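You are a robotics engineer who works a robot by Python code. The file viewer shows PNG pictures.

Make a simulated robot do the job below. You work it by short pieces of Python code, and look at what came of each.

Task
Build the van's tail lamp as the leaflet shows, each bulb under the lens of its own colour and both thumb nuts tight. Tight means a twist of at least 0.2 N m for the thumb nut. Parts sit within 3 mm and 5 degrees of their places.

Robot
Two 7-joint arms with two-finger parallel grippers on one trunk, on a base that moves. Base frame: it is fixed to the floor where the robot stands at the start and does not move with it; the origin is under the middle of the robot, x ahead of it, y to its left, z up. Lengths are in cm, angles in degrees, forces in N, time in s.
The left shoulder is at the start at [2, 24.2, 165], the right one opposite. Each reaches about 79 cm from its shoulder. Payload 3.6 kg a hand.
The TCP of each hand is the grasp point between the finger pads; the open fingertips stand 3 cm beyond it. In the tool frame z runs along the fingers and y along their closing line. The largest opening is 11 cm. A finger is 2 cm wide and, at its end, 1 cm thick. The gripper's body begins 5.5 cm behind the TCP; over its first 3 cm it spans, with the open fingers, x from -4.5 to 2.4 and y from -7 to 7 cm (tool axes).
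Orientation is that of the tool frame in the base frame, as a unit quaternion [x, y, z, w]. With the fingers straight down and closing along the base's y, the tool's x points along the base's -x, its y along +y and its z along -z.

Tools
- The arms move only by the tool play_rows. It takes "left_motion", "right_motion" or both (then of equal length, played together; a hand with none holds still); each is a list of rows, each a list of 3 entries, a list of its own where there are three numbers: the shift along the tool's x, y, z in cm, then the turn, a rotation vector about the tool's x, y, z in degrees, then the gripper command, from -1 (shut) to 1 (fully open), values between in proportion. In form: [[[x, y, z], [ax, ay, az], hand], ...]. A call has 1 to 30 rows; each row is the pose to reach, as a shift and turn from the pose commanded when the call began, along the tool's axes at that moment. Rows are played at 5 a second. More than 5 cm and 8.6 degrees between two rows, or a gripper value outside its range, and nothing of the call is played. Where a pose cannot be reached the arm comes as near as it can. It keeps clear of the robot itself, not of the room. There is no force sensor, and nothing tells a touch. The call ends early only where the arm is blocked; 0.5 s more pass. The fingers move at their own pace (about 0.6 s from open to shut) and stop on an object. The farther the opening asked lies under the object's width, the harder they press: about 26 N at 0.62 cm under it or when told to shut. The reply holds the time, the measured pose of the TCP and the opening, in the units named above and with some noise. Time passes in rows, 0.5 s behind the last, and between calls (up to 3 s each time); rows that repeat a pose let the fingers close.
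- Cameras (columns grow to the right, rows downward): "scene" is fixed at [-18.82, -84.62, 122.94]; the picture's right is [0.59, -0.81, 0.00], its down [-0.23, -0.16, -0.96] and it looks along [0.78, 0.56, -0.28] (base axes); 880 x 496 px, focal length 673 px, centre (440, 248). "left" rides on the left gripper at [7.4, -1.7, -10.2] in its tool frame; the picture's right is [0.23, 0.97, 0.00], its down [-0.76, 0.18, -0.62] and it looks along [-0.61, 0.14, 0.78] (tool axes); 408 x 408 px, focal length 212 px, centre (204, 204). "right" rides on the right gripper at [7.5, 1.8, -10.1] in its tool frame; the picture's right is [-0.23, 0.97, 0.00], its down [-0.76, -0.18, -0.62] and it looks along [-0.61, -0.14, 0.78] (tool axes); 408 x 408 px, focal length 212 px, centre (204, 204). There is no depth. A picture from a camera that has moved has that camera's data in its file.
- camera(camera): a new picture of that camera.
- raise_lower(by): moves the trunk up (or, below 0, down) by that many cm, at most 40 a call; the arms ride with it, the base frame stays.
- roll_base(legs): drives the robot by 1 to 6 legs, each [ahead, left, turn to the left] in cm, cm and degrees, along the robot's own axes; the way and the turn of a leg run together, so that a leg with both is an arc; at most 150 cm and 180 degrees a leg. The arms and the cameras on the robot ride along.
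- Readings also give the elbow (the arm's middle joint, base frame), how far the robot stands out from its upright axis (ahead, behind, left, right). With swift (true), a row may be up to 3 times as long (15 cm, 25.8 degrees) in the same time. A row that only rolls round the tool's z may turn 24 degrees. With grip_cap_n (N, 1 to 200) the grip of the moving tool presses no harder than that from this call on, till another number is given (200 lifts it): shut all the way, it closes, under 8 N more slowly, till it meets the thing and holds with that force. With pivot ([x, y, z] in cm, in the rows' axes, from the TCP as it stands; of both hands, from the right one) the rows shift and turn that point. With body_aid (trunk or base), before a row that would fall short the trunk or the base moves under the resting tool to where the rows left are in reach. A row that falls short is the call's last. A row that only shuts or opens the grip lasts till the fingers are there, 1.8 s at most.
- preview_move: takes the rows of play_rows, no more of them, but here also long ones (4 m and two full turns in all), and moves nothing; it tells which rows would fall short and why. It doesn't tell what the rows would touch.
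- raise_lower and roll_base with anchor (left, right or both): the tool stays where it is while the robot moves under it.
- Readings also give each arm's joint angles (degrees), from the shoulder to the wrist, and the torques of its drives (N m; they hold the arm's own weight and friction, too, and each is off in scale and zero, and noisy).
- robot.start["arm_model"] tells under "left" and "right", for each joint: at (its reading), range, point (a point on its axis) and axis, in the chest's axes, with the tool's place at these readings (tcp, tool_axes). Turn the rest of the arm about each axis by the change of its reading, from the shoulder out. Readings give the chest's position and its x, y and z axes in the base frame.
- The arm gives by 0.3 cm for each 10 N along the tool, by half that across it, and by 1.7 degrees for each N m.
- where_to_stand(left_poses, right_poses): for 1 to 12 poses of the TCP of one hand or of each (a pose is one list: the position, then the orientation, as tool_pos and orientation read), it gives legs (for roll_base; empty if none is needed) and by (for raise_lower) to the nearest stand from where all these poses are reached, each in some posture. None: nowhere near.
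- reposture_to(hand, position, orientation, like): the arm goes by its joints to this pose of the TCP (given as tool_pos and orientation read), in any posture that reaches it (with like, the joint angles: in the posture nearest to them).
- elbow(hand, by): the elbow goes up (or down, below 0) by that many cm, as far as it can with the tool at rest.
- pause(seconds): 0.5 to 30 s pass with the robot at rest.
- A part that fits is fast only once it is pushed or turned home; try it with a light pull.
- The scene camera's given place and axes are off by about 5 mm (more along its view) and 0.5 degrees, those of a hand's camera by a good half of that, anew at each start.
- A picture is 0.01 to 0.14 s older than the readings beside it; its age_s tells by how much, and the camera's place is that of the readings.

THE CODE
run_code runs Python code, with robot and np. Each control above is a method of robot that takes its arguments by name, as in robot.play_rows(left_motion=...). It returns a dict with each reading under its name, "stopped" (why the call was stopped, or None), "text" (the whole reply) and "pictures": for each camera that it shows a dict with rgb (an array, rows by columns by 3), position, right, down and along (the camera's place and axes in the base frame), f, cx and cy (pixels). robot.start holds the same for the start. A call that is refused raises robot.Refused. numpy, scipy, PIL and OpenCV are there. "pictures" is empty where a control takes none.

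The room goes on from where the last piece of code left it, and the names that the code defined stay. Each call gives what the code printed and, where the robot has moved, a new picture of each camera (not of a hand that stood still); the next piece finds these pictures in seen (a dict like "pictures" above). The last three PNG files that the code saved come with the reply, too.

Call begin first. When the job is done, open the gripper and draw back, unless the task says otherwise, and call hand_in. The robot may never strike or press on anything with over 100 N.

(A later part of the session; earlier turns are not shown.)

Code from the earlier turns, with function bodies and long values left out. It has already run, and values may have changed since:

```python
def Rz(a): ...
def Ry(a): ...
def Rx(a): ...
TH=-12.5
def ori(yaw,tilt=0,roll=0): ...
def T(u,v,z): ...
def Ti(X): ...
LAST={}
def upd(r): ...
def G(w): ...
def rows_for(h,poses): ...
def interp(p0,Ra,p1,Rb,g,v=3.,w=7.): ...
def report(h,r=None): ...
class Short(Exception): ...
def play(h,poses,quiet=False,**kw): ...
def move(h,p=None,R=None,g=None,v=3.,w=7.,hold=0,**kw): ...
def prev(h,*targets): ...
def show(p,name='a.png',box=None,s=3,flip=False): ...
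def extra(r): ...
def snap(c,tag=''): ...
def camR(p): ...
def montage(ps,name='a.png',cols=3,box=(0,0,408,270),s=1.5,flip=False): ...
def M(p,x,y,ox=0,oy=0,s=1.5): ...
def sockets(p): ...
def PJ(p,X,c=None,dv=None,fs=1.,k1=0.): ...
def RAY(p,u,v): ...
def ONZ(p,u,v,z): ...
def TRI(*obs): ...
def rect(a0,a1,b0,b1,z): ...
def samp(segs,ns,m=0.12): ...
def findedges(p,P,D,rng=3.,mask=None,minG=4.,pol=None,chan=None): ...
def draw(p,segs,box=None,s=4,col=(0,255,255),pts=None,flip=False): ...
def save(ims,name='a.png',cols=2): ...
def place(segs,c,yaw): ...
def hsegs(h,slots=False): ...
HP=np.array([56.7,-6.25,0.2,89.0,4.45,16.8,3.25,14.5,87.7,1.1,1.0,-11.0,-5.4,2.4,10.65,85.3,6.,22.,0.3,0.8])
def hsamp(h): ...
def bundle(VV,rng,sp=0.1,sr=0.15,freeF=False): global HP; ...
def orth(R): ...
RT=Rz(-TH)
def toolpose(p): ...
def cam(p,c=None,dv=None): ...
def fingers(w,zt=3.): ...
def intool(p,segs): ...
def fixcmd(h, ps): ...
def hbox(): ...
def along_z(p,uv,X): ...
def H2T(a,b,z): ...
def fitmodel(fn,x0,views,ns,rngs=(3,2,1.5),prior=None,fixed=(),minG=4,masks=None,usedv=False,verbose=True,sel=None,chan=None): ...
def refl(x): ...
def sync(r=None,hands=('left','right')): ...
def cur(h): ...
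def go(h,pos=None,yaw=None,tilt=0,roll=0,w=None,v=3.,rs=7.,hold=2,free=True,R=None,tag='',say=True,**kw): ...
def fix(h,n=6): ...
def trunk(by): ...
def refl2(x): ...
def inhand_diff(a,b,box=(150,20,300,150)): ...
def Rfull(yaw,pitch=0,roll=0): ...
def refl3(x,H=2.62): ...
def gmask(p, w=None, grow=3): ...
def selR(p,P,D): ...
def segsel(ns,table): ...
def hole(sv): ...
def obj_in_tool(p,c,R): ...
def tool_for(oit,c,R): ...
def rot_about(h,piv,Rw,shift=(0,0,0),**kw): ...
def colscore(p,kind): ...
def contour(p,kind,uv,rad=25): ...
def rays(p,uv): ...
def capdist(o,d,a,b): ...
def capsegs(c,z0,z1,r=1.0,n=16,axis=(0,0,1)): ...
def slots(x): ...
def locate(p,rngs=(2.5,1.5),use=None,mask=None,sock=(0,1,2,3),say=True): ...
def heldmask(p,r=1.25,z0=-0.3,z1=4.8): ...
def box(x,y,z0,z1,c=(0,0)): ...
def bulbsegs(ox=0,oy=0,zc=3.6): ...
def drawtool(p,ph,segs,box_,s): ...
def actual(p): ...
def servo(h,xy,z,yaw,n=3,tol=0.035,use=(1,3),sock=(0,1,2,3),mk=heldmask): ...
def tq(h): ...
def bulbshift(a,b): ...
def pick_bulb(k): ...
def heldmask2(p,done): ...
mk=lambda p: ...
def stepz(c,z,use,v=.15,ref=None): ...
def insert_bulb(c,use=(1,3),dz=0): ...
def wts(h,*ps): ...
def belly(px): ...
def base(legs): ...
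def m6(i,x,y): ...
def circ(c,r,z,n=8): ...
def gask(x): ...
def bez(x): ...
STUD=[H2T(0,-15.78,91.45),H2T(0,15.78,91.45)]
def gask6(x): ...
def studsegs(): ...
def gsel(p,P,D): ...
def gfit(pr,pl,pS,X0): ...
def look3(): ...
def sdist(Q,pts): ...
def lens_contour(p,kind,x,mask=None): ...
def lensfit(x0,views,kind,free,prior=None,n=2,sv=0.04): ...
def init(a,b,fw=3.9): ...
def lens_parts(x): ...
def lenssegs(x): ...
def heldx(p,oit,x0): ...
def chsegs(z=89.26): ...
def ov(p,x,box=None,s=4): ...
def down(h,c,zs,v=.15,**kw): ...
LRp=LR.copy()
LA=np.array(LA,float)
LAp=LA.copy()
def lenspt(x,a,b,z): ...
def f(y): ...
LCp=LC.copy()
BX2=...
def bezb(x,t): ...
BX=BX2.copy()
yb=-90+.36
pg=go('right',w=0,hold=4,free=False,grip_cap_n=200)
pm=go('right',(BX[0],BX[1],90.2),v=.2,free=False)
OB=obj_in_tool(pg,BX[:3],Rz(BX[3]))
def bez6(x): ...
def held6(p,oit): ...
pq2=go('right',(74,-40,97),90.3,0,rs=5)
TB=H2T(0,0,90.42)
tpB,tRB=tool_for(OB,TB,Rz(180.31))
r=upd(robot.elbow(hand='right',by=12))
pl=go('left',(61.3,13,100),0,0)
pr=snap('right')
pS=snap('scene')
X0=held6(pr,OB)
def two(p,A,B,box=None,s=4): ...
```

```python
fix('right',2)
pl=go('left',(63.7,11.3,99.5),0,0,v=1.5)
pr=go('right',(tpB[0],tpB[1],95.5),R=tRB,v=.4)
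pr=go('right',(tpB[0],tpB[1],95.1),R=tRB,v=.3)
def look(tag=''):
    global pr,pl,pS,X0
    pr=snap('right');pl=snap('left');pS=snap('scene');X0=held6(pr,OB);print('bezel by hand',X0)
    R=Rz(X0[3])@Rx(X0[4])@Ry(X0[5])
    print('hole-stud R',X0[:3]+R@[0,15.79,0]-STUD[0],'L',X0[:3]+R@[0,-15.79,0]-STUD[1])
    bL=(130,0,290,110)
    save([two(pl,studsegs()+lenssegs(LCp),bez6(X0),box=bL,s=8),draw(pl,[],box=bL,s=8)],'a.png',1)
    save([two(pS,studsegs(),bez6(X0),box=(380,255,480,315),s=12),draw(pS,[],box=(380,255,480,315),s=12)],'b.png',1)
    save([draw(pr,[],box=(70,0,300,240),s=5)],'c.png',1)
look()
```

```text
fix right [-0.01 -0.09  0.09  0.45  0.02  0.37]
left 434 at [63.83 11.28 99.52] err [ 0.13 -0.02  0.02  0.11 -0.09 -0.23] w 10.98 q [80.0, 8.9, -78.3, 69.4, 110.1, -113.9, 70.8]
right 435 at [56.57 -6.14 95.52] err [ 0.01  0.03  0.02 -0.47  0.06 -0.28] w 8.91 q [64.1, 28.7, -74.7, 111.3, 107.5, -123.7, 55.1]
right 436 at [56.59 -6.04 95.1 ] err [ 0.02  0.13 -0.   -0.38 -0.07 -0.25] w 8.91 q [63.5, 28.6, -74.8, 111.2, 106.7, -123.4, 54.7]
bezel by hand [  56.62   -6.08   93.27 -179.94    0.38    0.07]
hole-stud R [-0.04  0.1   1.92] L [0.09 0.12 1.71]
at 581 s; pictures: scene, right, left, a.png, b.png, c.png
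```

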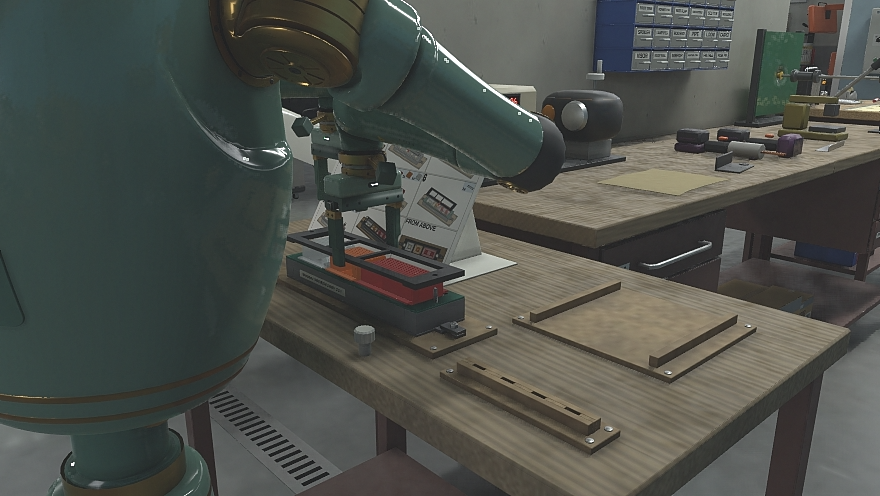

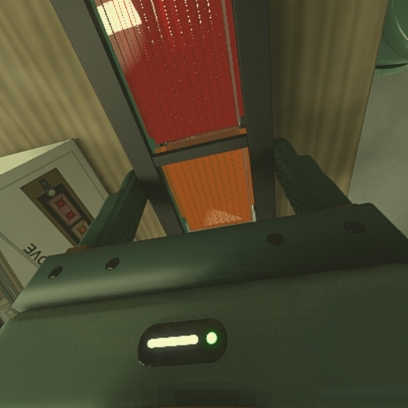

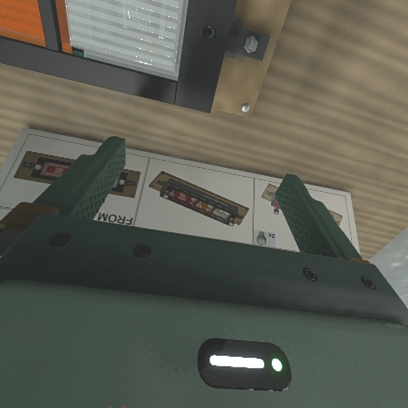

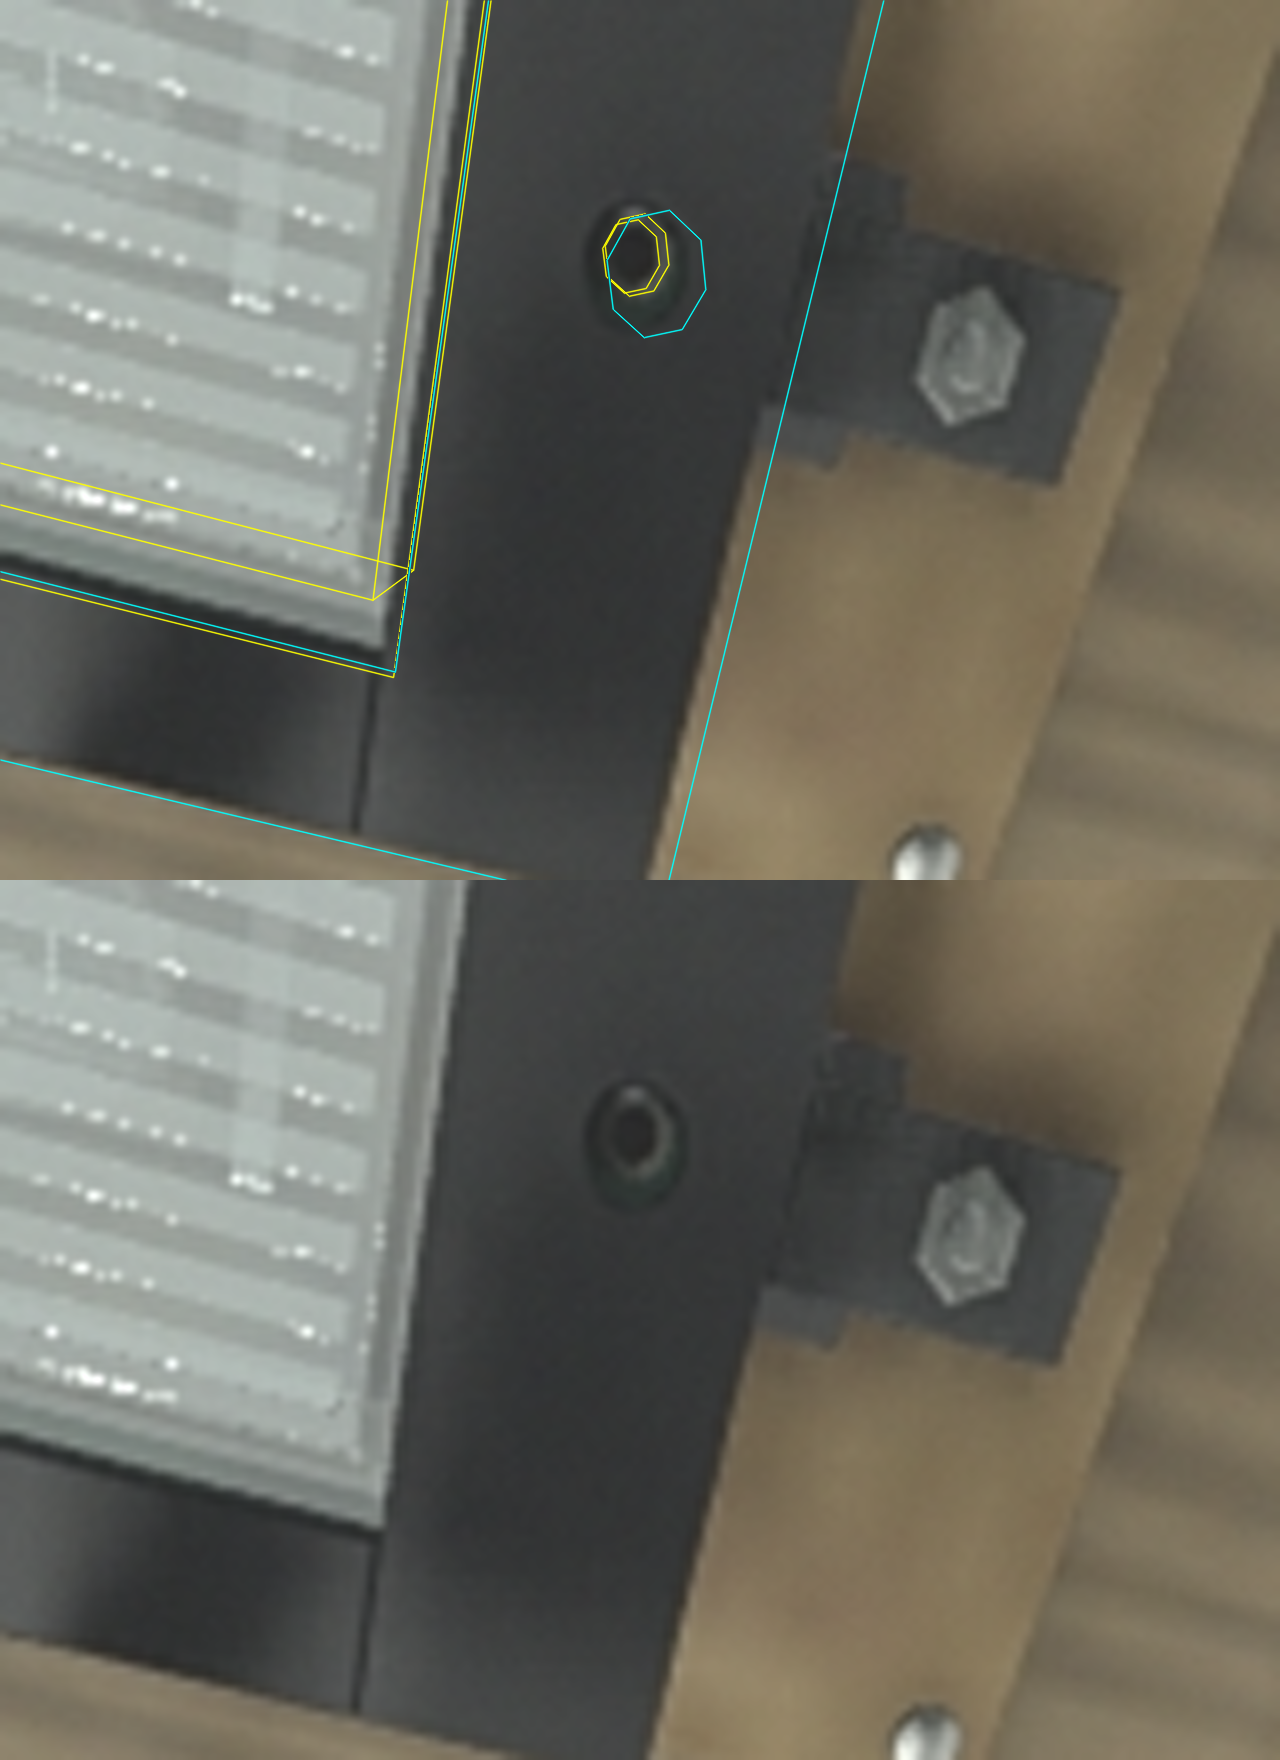

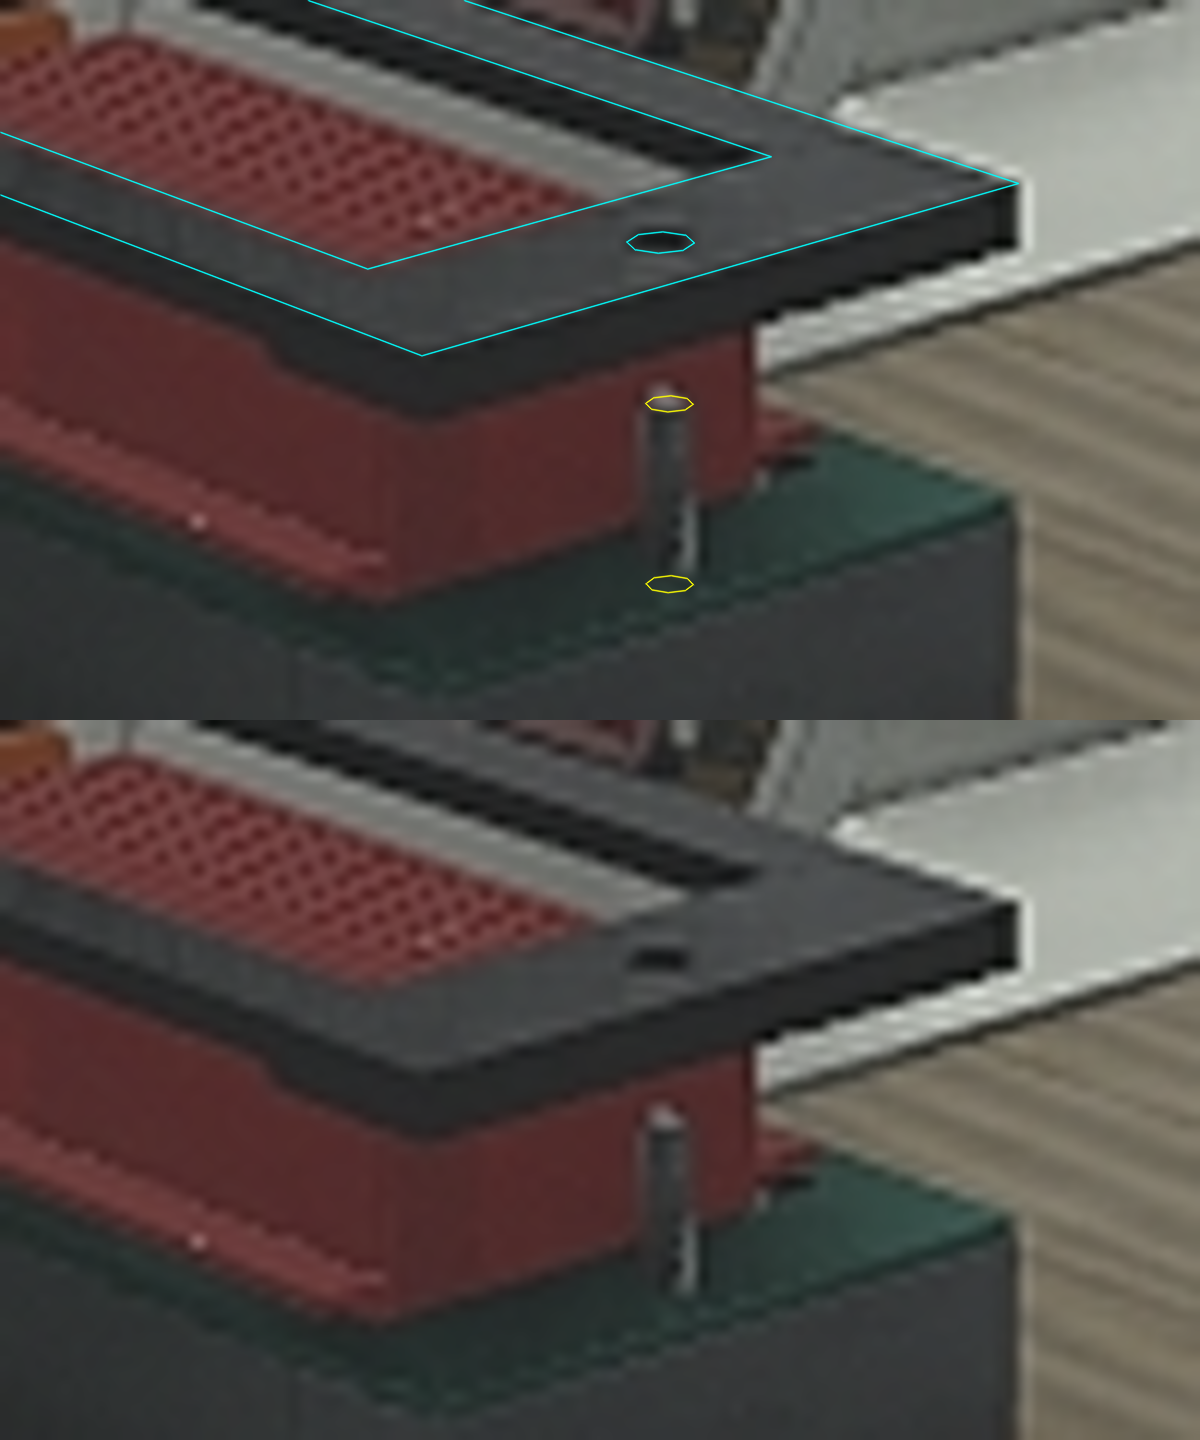

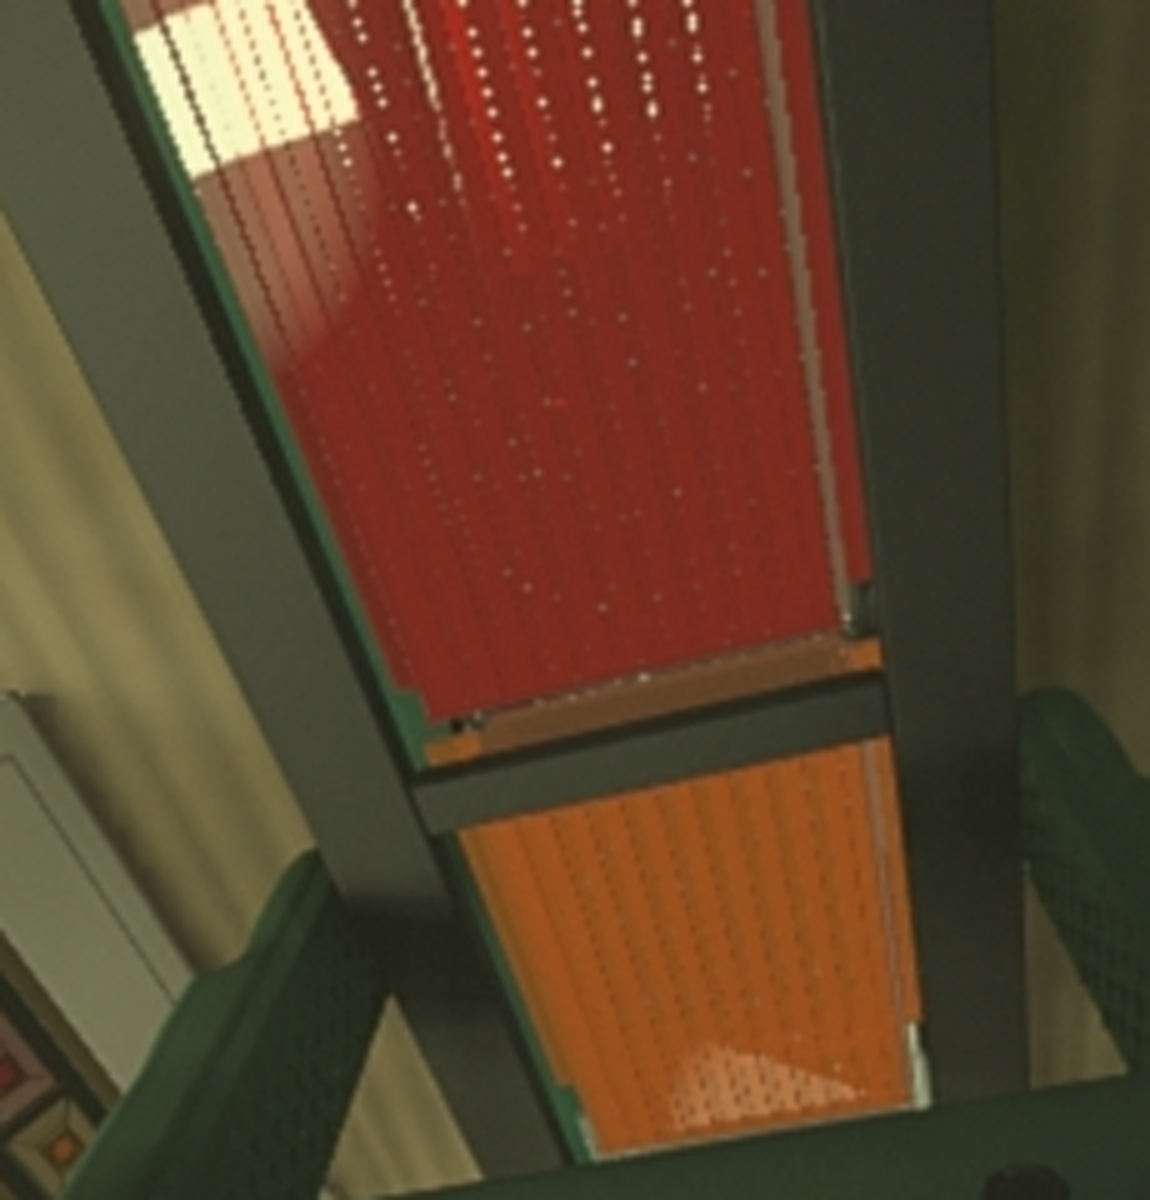

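```python
pc_,Rc_=cur('right')
pr=rot_about('right',pc_+[0,0,-1.83],Rz(.15)@Rx(.3),free=False)
cB=cur('right')[0].copy()
o=down('right',cB,[94.85,94.6,94.35])
look()
```

```text
right 440 at [56.51 -6.05 95.06] err [-0.05  0.12 -0.04 -0.34 -0.34 -0.39] w 8.91 q [63.3, 28.8, -74.6, 111.6, 106.0, -123.1, 54.6]
94.85 441 [56.53 -6.21 94.93] err [-0.03 -0.04  0.08 -0.34 -0.19 -0.46] 8.91 [13.79 -0.05  8.76  3.38  0.   -0.07 -0.07]
94.60 442 [56.39 -6.13 94.65] err [-0.17  0.04  0.05 -0.3  -0.23 -0.29] 8.91 [13.79  0.11  8.8   3.28 -0.01 -0.05 -0.03]
94.35 443 [56.5  -6.13 94.39] err [-0.06  0.05  0.04 -0.27 -0.25 -0.41] 8.91 [13.65 -0.05  8.9   3.44  0.   -0.08 -0.03]
bezel by hand [  56.54   -6.16   92.56 -179.95   -0.03    0.25]
hole-stud R [-0.12  0.03  1.1 ] L [0.02 0.05 1.11]
at 585 s; pictures: scene, right, a.png, b.png, c.png
```

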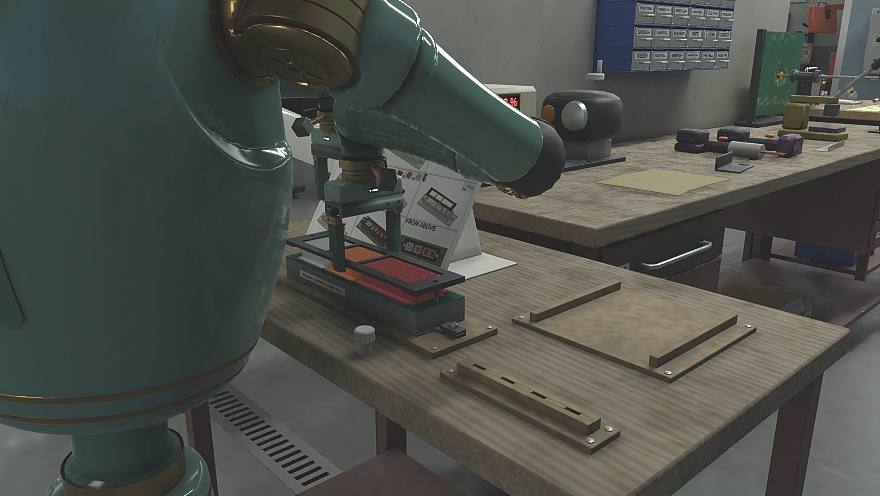

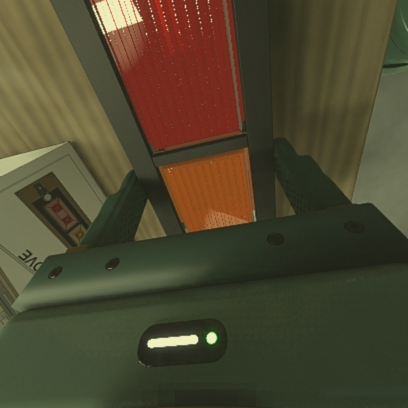

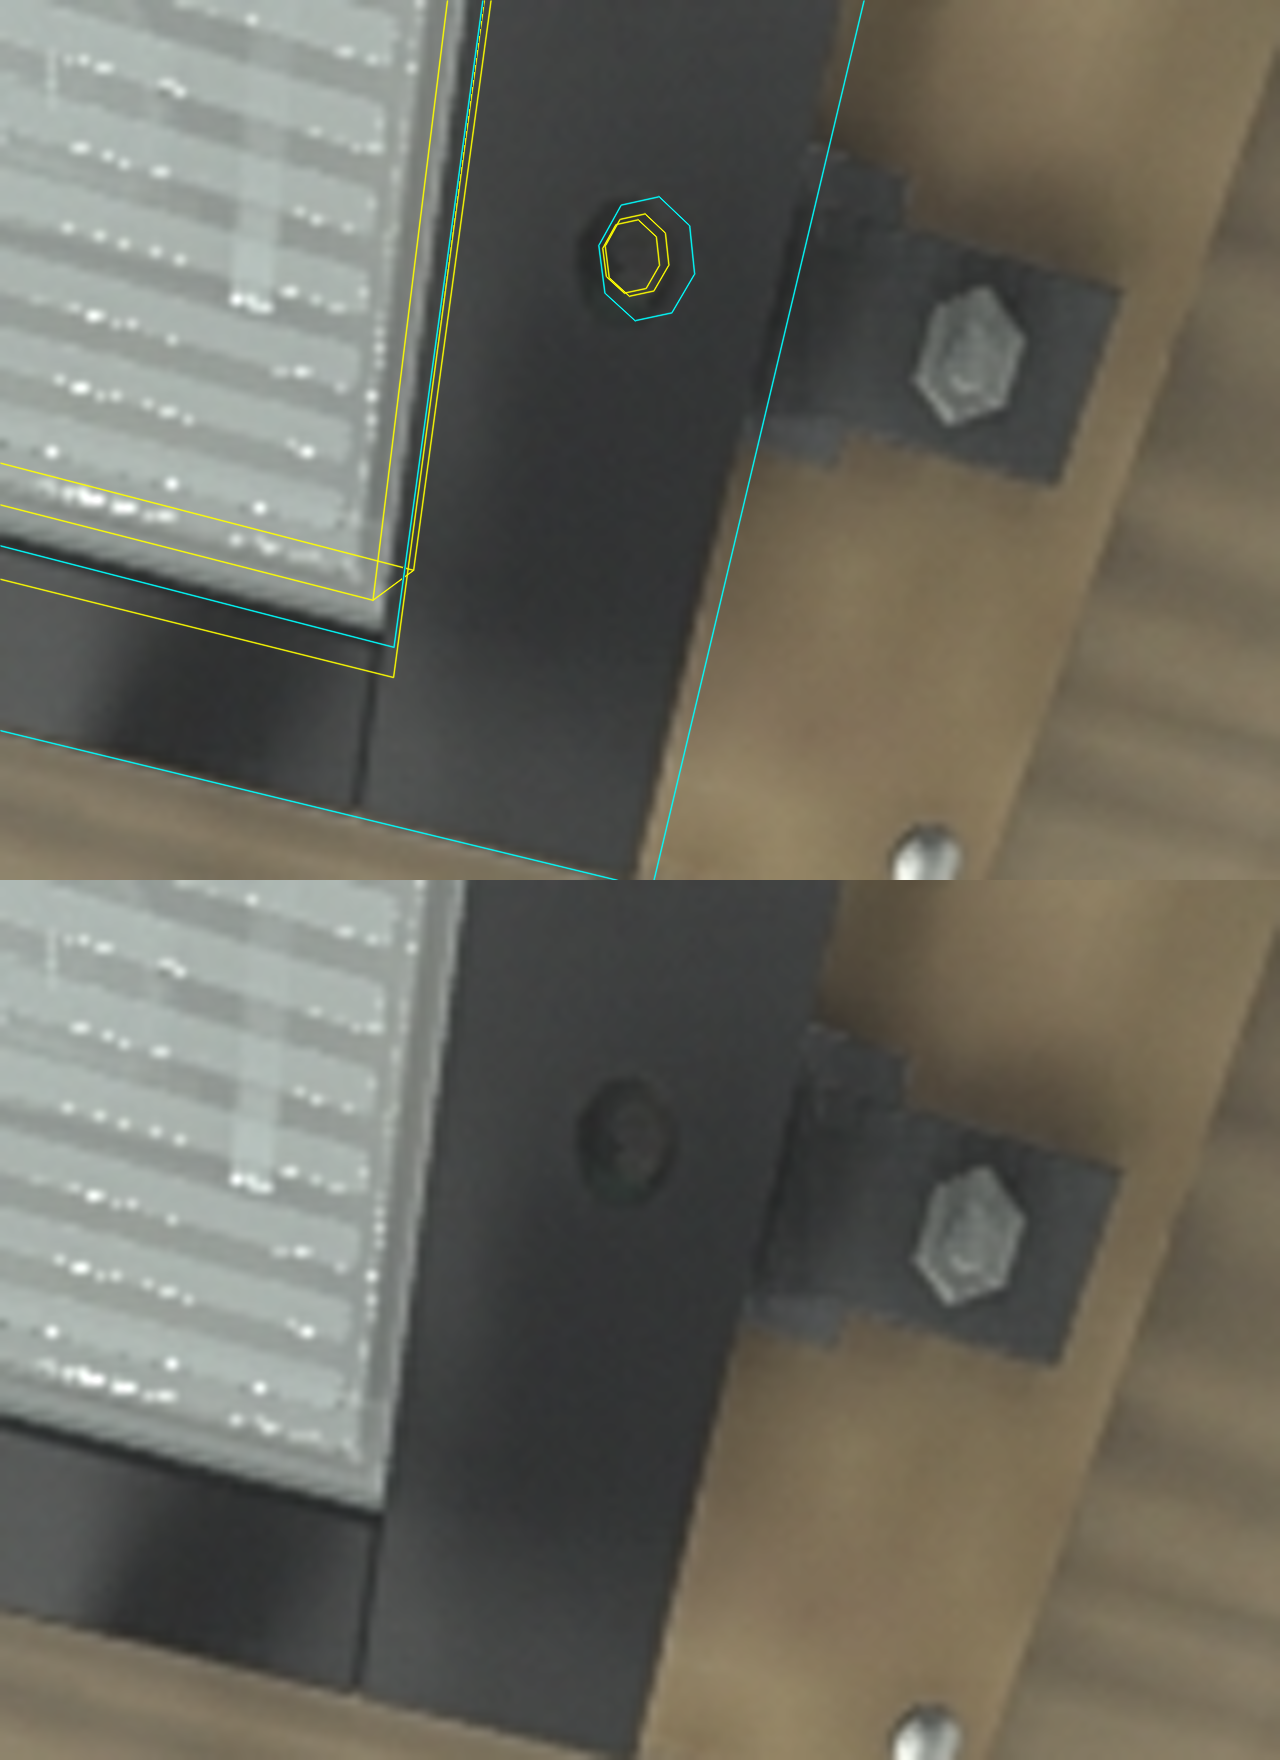

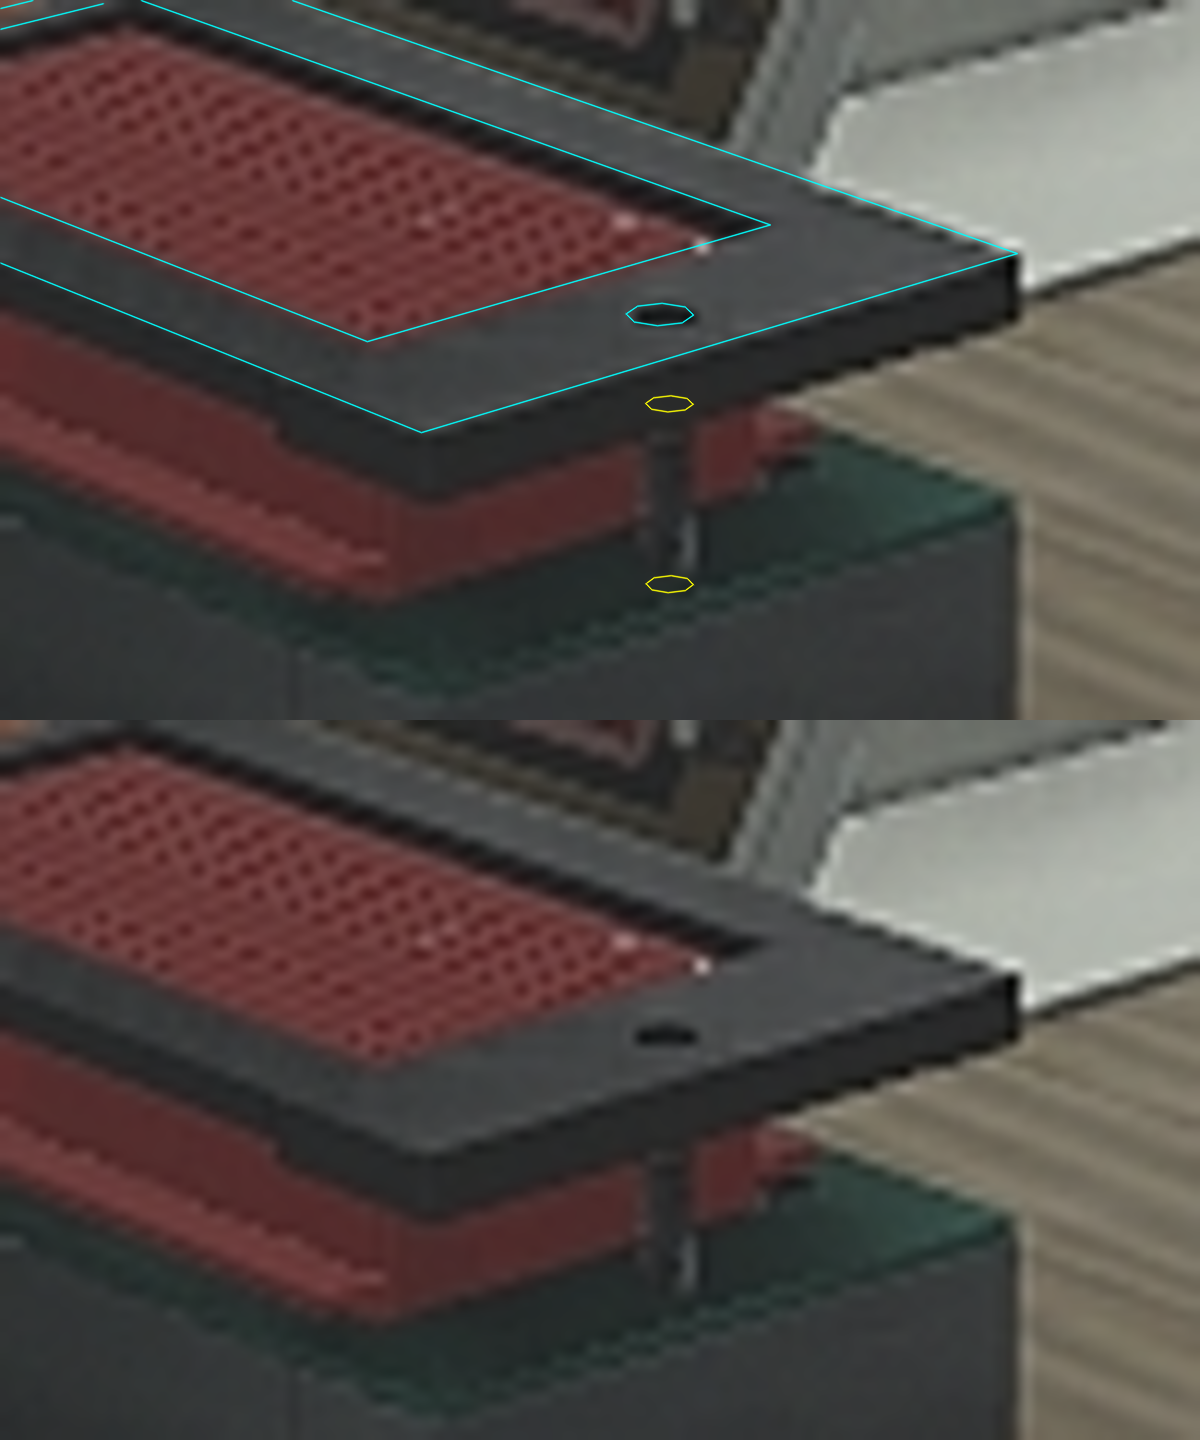

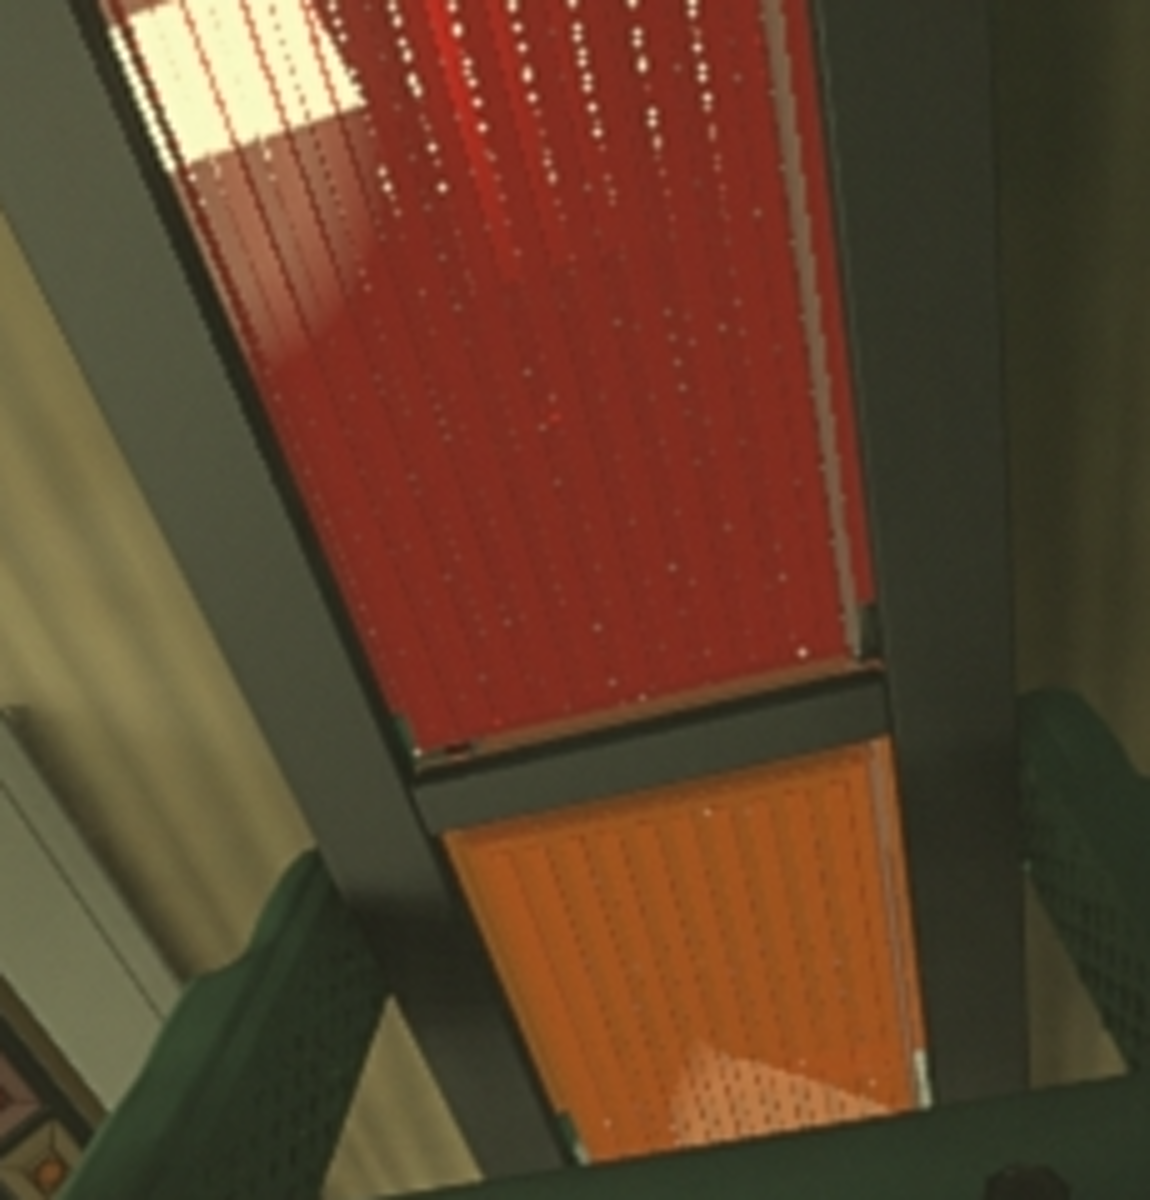

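```python
pc_,Rc_=cur('right')
pr=rot_about('right',pc_+[0,0,-1.83],Rz(.25),shift=(.04,.04,0),free=False)
cB=cur('right')[0].copy()
o=down('right',cB,[94.15,93.95,93.75,93.5,93.25,93.0])
look()
```

```text
right 447 at [56.62 -6.16 94.33] err [ 0.02 -0.02 -0.02 -0.31 -0.27 -0.19] w 8.91 q [62.1, 28.6, -74.6, 110.9, 104.3, -122.4, 53.0]
94.15 448 [56.53 -6.08 94.17] err [-0.08  0.05  0.02 -0.42 -0.27 -0.15] 8.91 [13.45 -0.91  8.84  3.2  -0.01  0.01  0.  ]
93.95 449 [56.54 -6.15 93.98] err [-0.07 -0.01  0.03 -0.35 -0.14 -0.11] 8.91 [13.41 -0.04  8.79  3.45  0.   -0.04 -0.01]
93.75 450 [56.64 -6.04 93.76] err [ 0.03  0.1   0.01 -0.4  -0.25 -0.23] 8.91 [13.22 -0.25  9.36  3.88 -0.04  0.03 -0.06]
93.50 451 [56.56 -6.11 93.54] err [-0.05  0.03  0.04 -0.32 -0.24 -0.14] 8.91 [13.9  -0.28  8.9   3.41 -0.04 -0.05 -0.06]
93.25 452 [56.53 -6.11 93.25] err [-0.07  0.02 -0.   -0.41 -0.2  -0.09] 8.91 [14.05 -0.29  8.82  3.38 -0.02 -0.04 -0.02]
93.00 453 [56.58 -6.09 93.02] err [-0.03  0.05  0.02 -0.28 -0.25 -0.22] 8.91 [13.18 -0.11  8.96  3.83 -0.08 -0.06 -0.06]
bezel by hand [  56.61   -6.11   91.19 -179.51   -0.01    0.25]
hole-stud R [ 0.07  0.07 -0.26] L [-0.03  0.09 -0.26]
at 591 s; pictures: scene, right, a.png, b.png, c.png
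```

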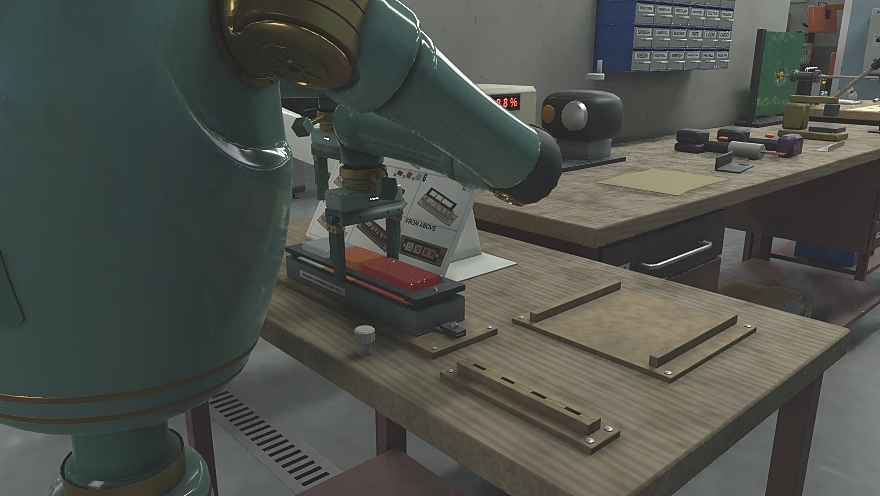

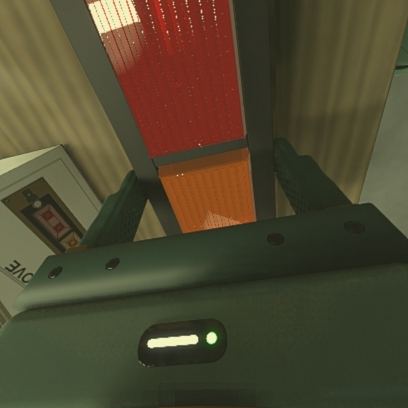

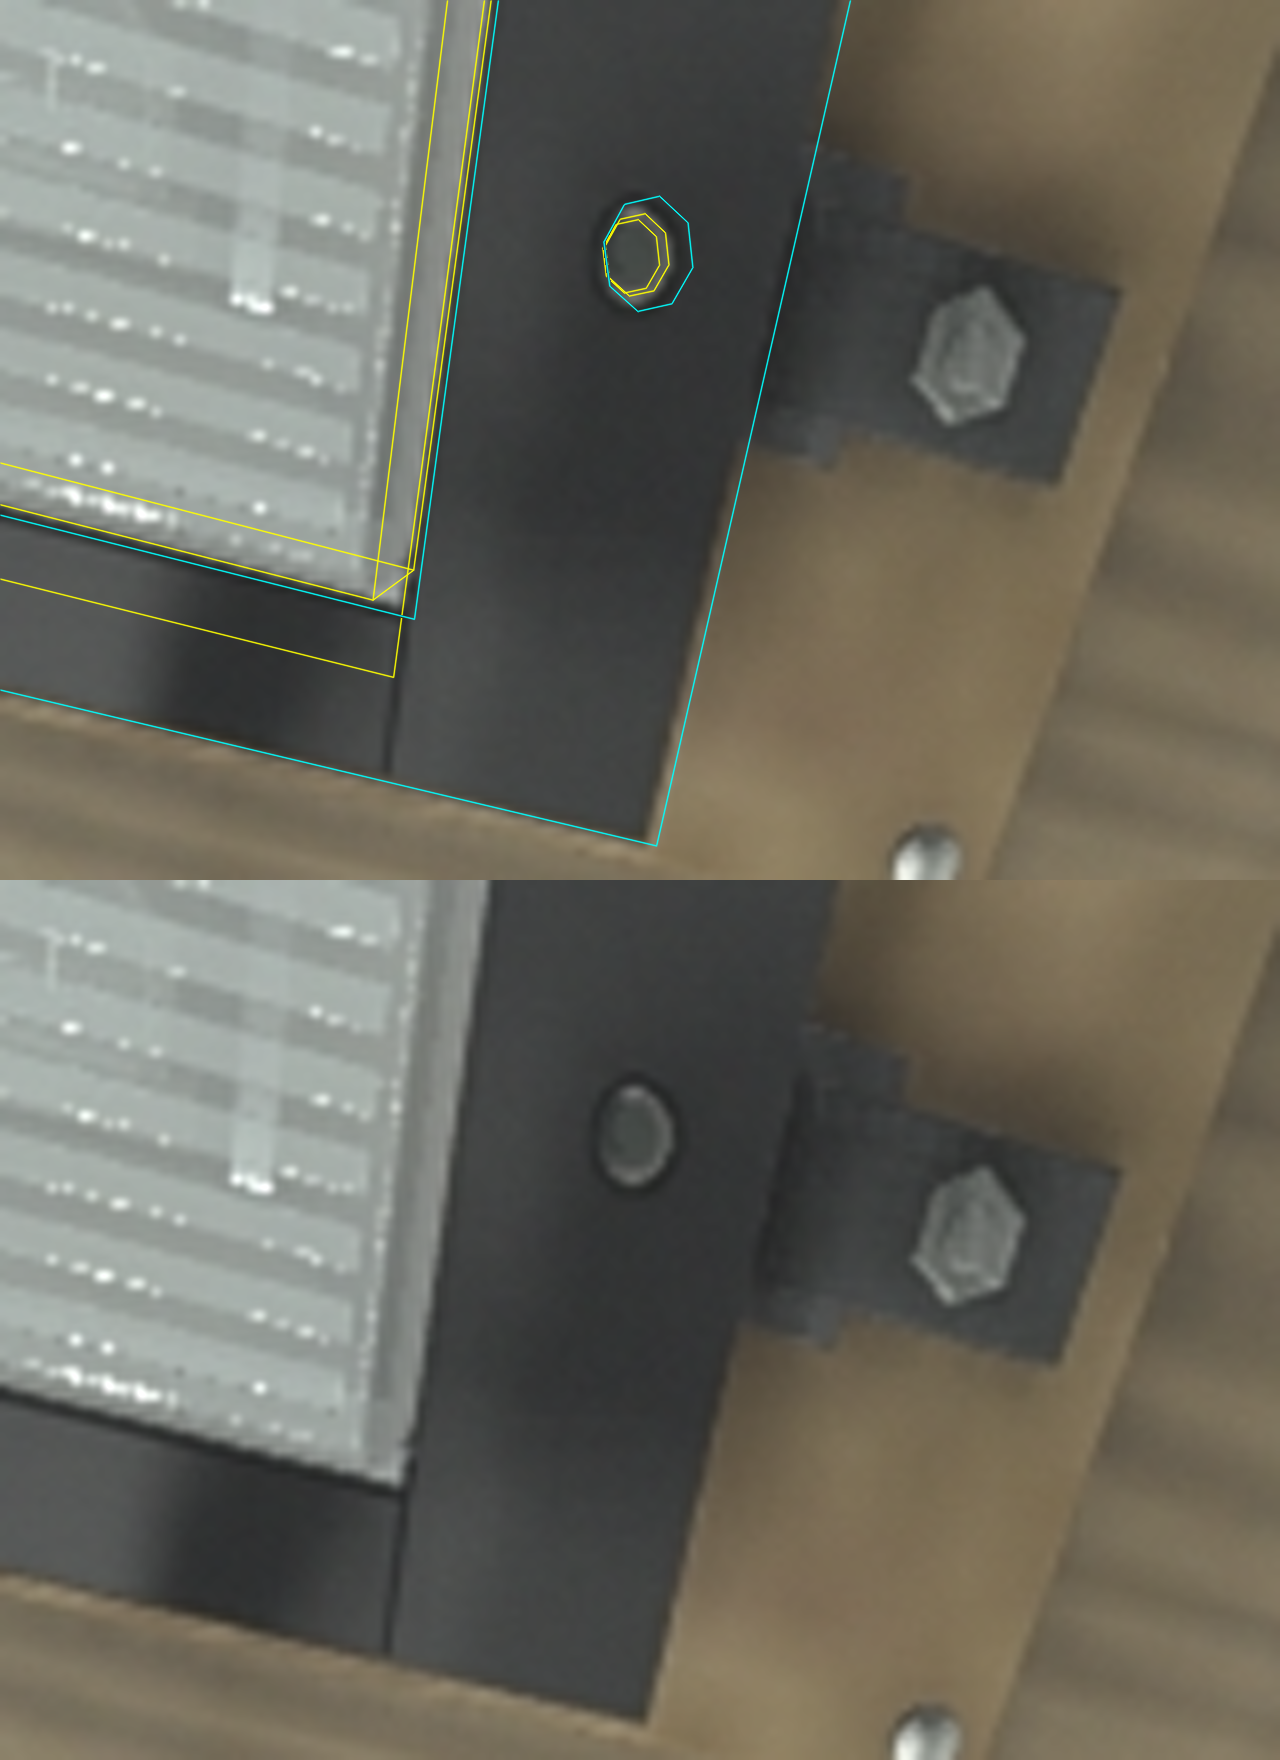

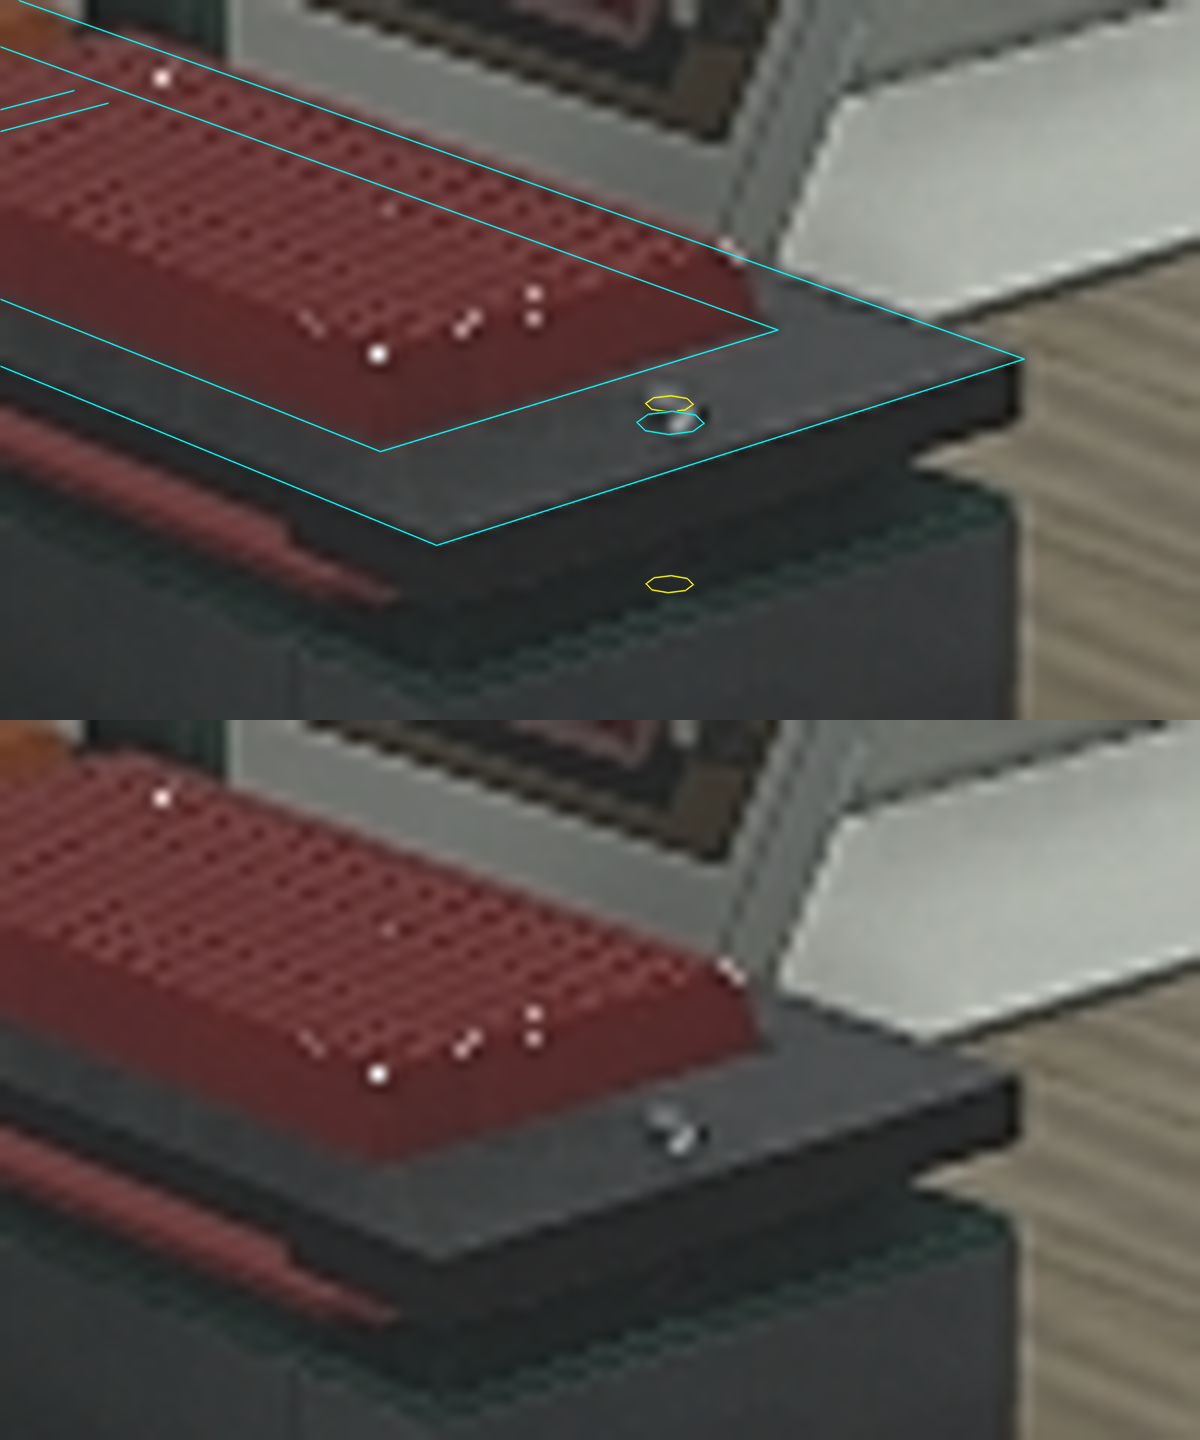

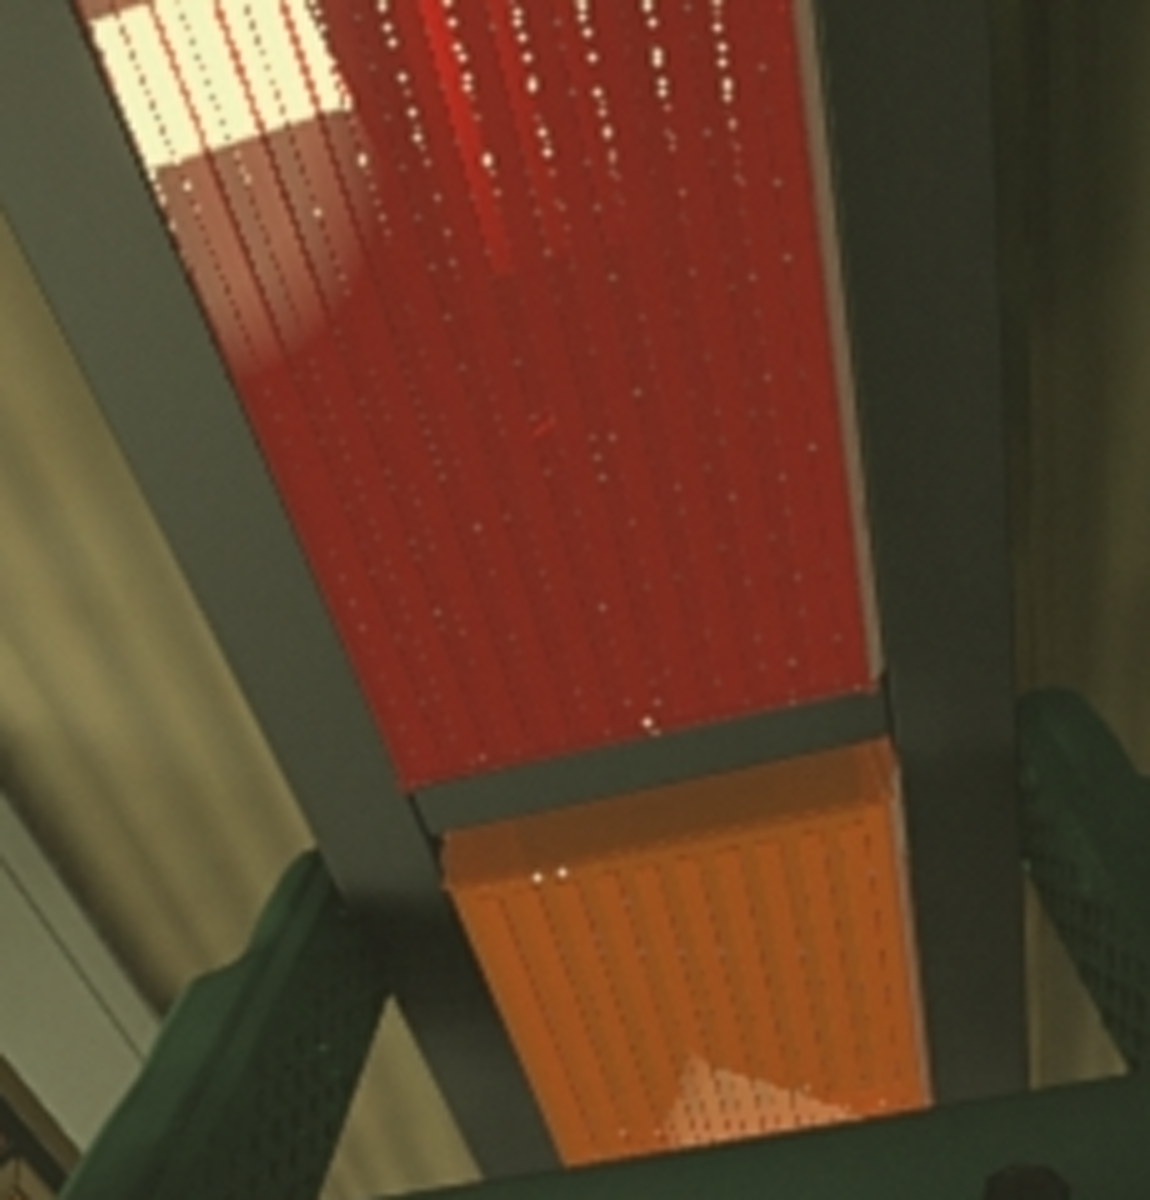

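```python
o=down('right',cB,[92.75,92.55,92.4,92.25,92.1,91.95])
zc=toolpose(o[-1])[0][2]
go('right',(cB[0],cB[1],zc-.03),v=.2,free=False)
go('right',w=10.4,hold=2,free=False)
pa=go('right',(cB[0],cB[1],97),v=1)
pb=go('right',(56.6,-16,100),90.3,0,v=2)
pl=snap('left');pS=snap('scene')
XB=np.array([HP[0],HP[1],90.42,180.31,0,0])
save([two(pS,studsegs(),bez6(XB),box=(275,225,480,340),s=8),draw(pS,[],box=(275,225,480,340),s=8)],'b.png',1)
save([draw(pb,bez6(XB)+studsegs(),s=3),draw(pl,bez6(XB)+studsegs(),s=3)],'a.png',1)
```

```text
92.75 457 [56.59 -5.98 92.79] err [-0.01  0.16  0.04 -0.25 -0.21 -0.12] 8.91 [12.78 -0.37  8.29  3.83 -0.04  0.   -0.09]
92.55 458 [56.55 -6.06 92.7 ] err [-0.05  0.07  0.15 -0.21  0.32 -0.15] 8.91 [12.65 -0.33  7.29  3.3  -0.21 -0.11  0.  ]
92.40 459 [56.52 -6.09 92.69] err [-0.08  0.04  0.29 -0.1   0.39 -0.19] 8.91 [10.83  0.31  5.95  3.14 -0.06 -0.09 -0.01]
contact
right 460 at [56.51 -6.09 92.72] err [-0.1   0.05  0.06 -0.23  0.23 -0.15] w 8.91 q [59.9, 28.4, -74.4, 109.3, 101.3, -120.5, 50.4]
right 461 at [56.5  -6.01 92.54] err [-0.1   0.13 -0.12 -0.2   0.21 -0.21] w 10.43 q [59.8, 28.3, -74.5, 109.3, 101.2, -120.5, 50.4]
right 462 at [56.57 -6.01 96.96] err [-0.03  0.13 -0.04 -0.22  0.24 -0.12] w 10.43 q [66.4, 29.1, -74.7, 112.7, 110.4, -124.2, 56.1]
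right 463 at [ 56.47 -15.95 100.03] err [-0.13  0.05  0.03 -0.21 -0.06 -0.3 ] w 10.43 q [65.8, 48.3, -71.0, 129.6, 115.6, -123.3, 54.6]
at 599 s; pictures: scene, right, b.png, a.png
```

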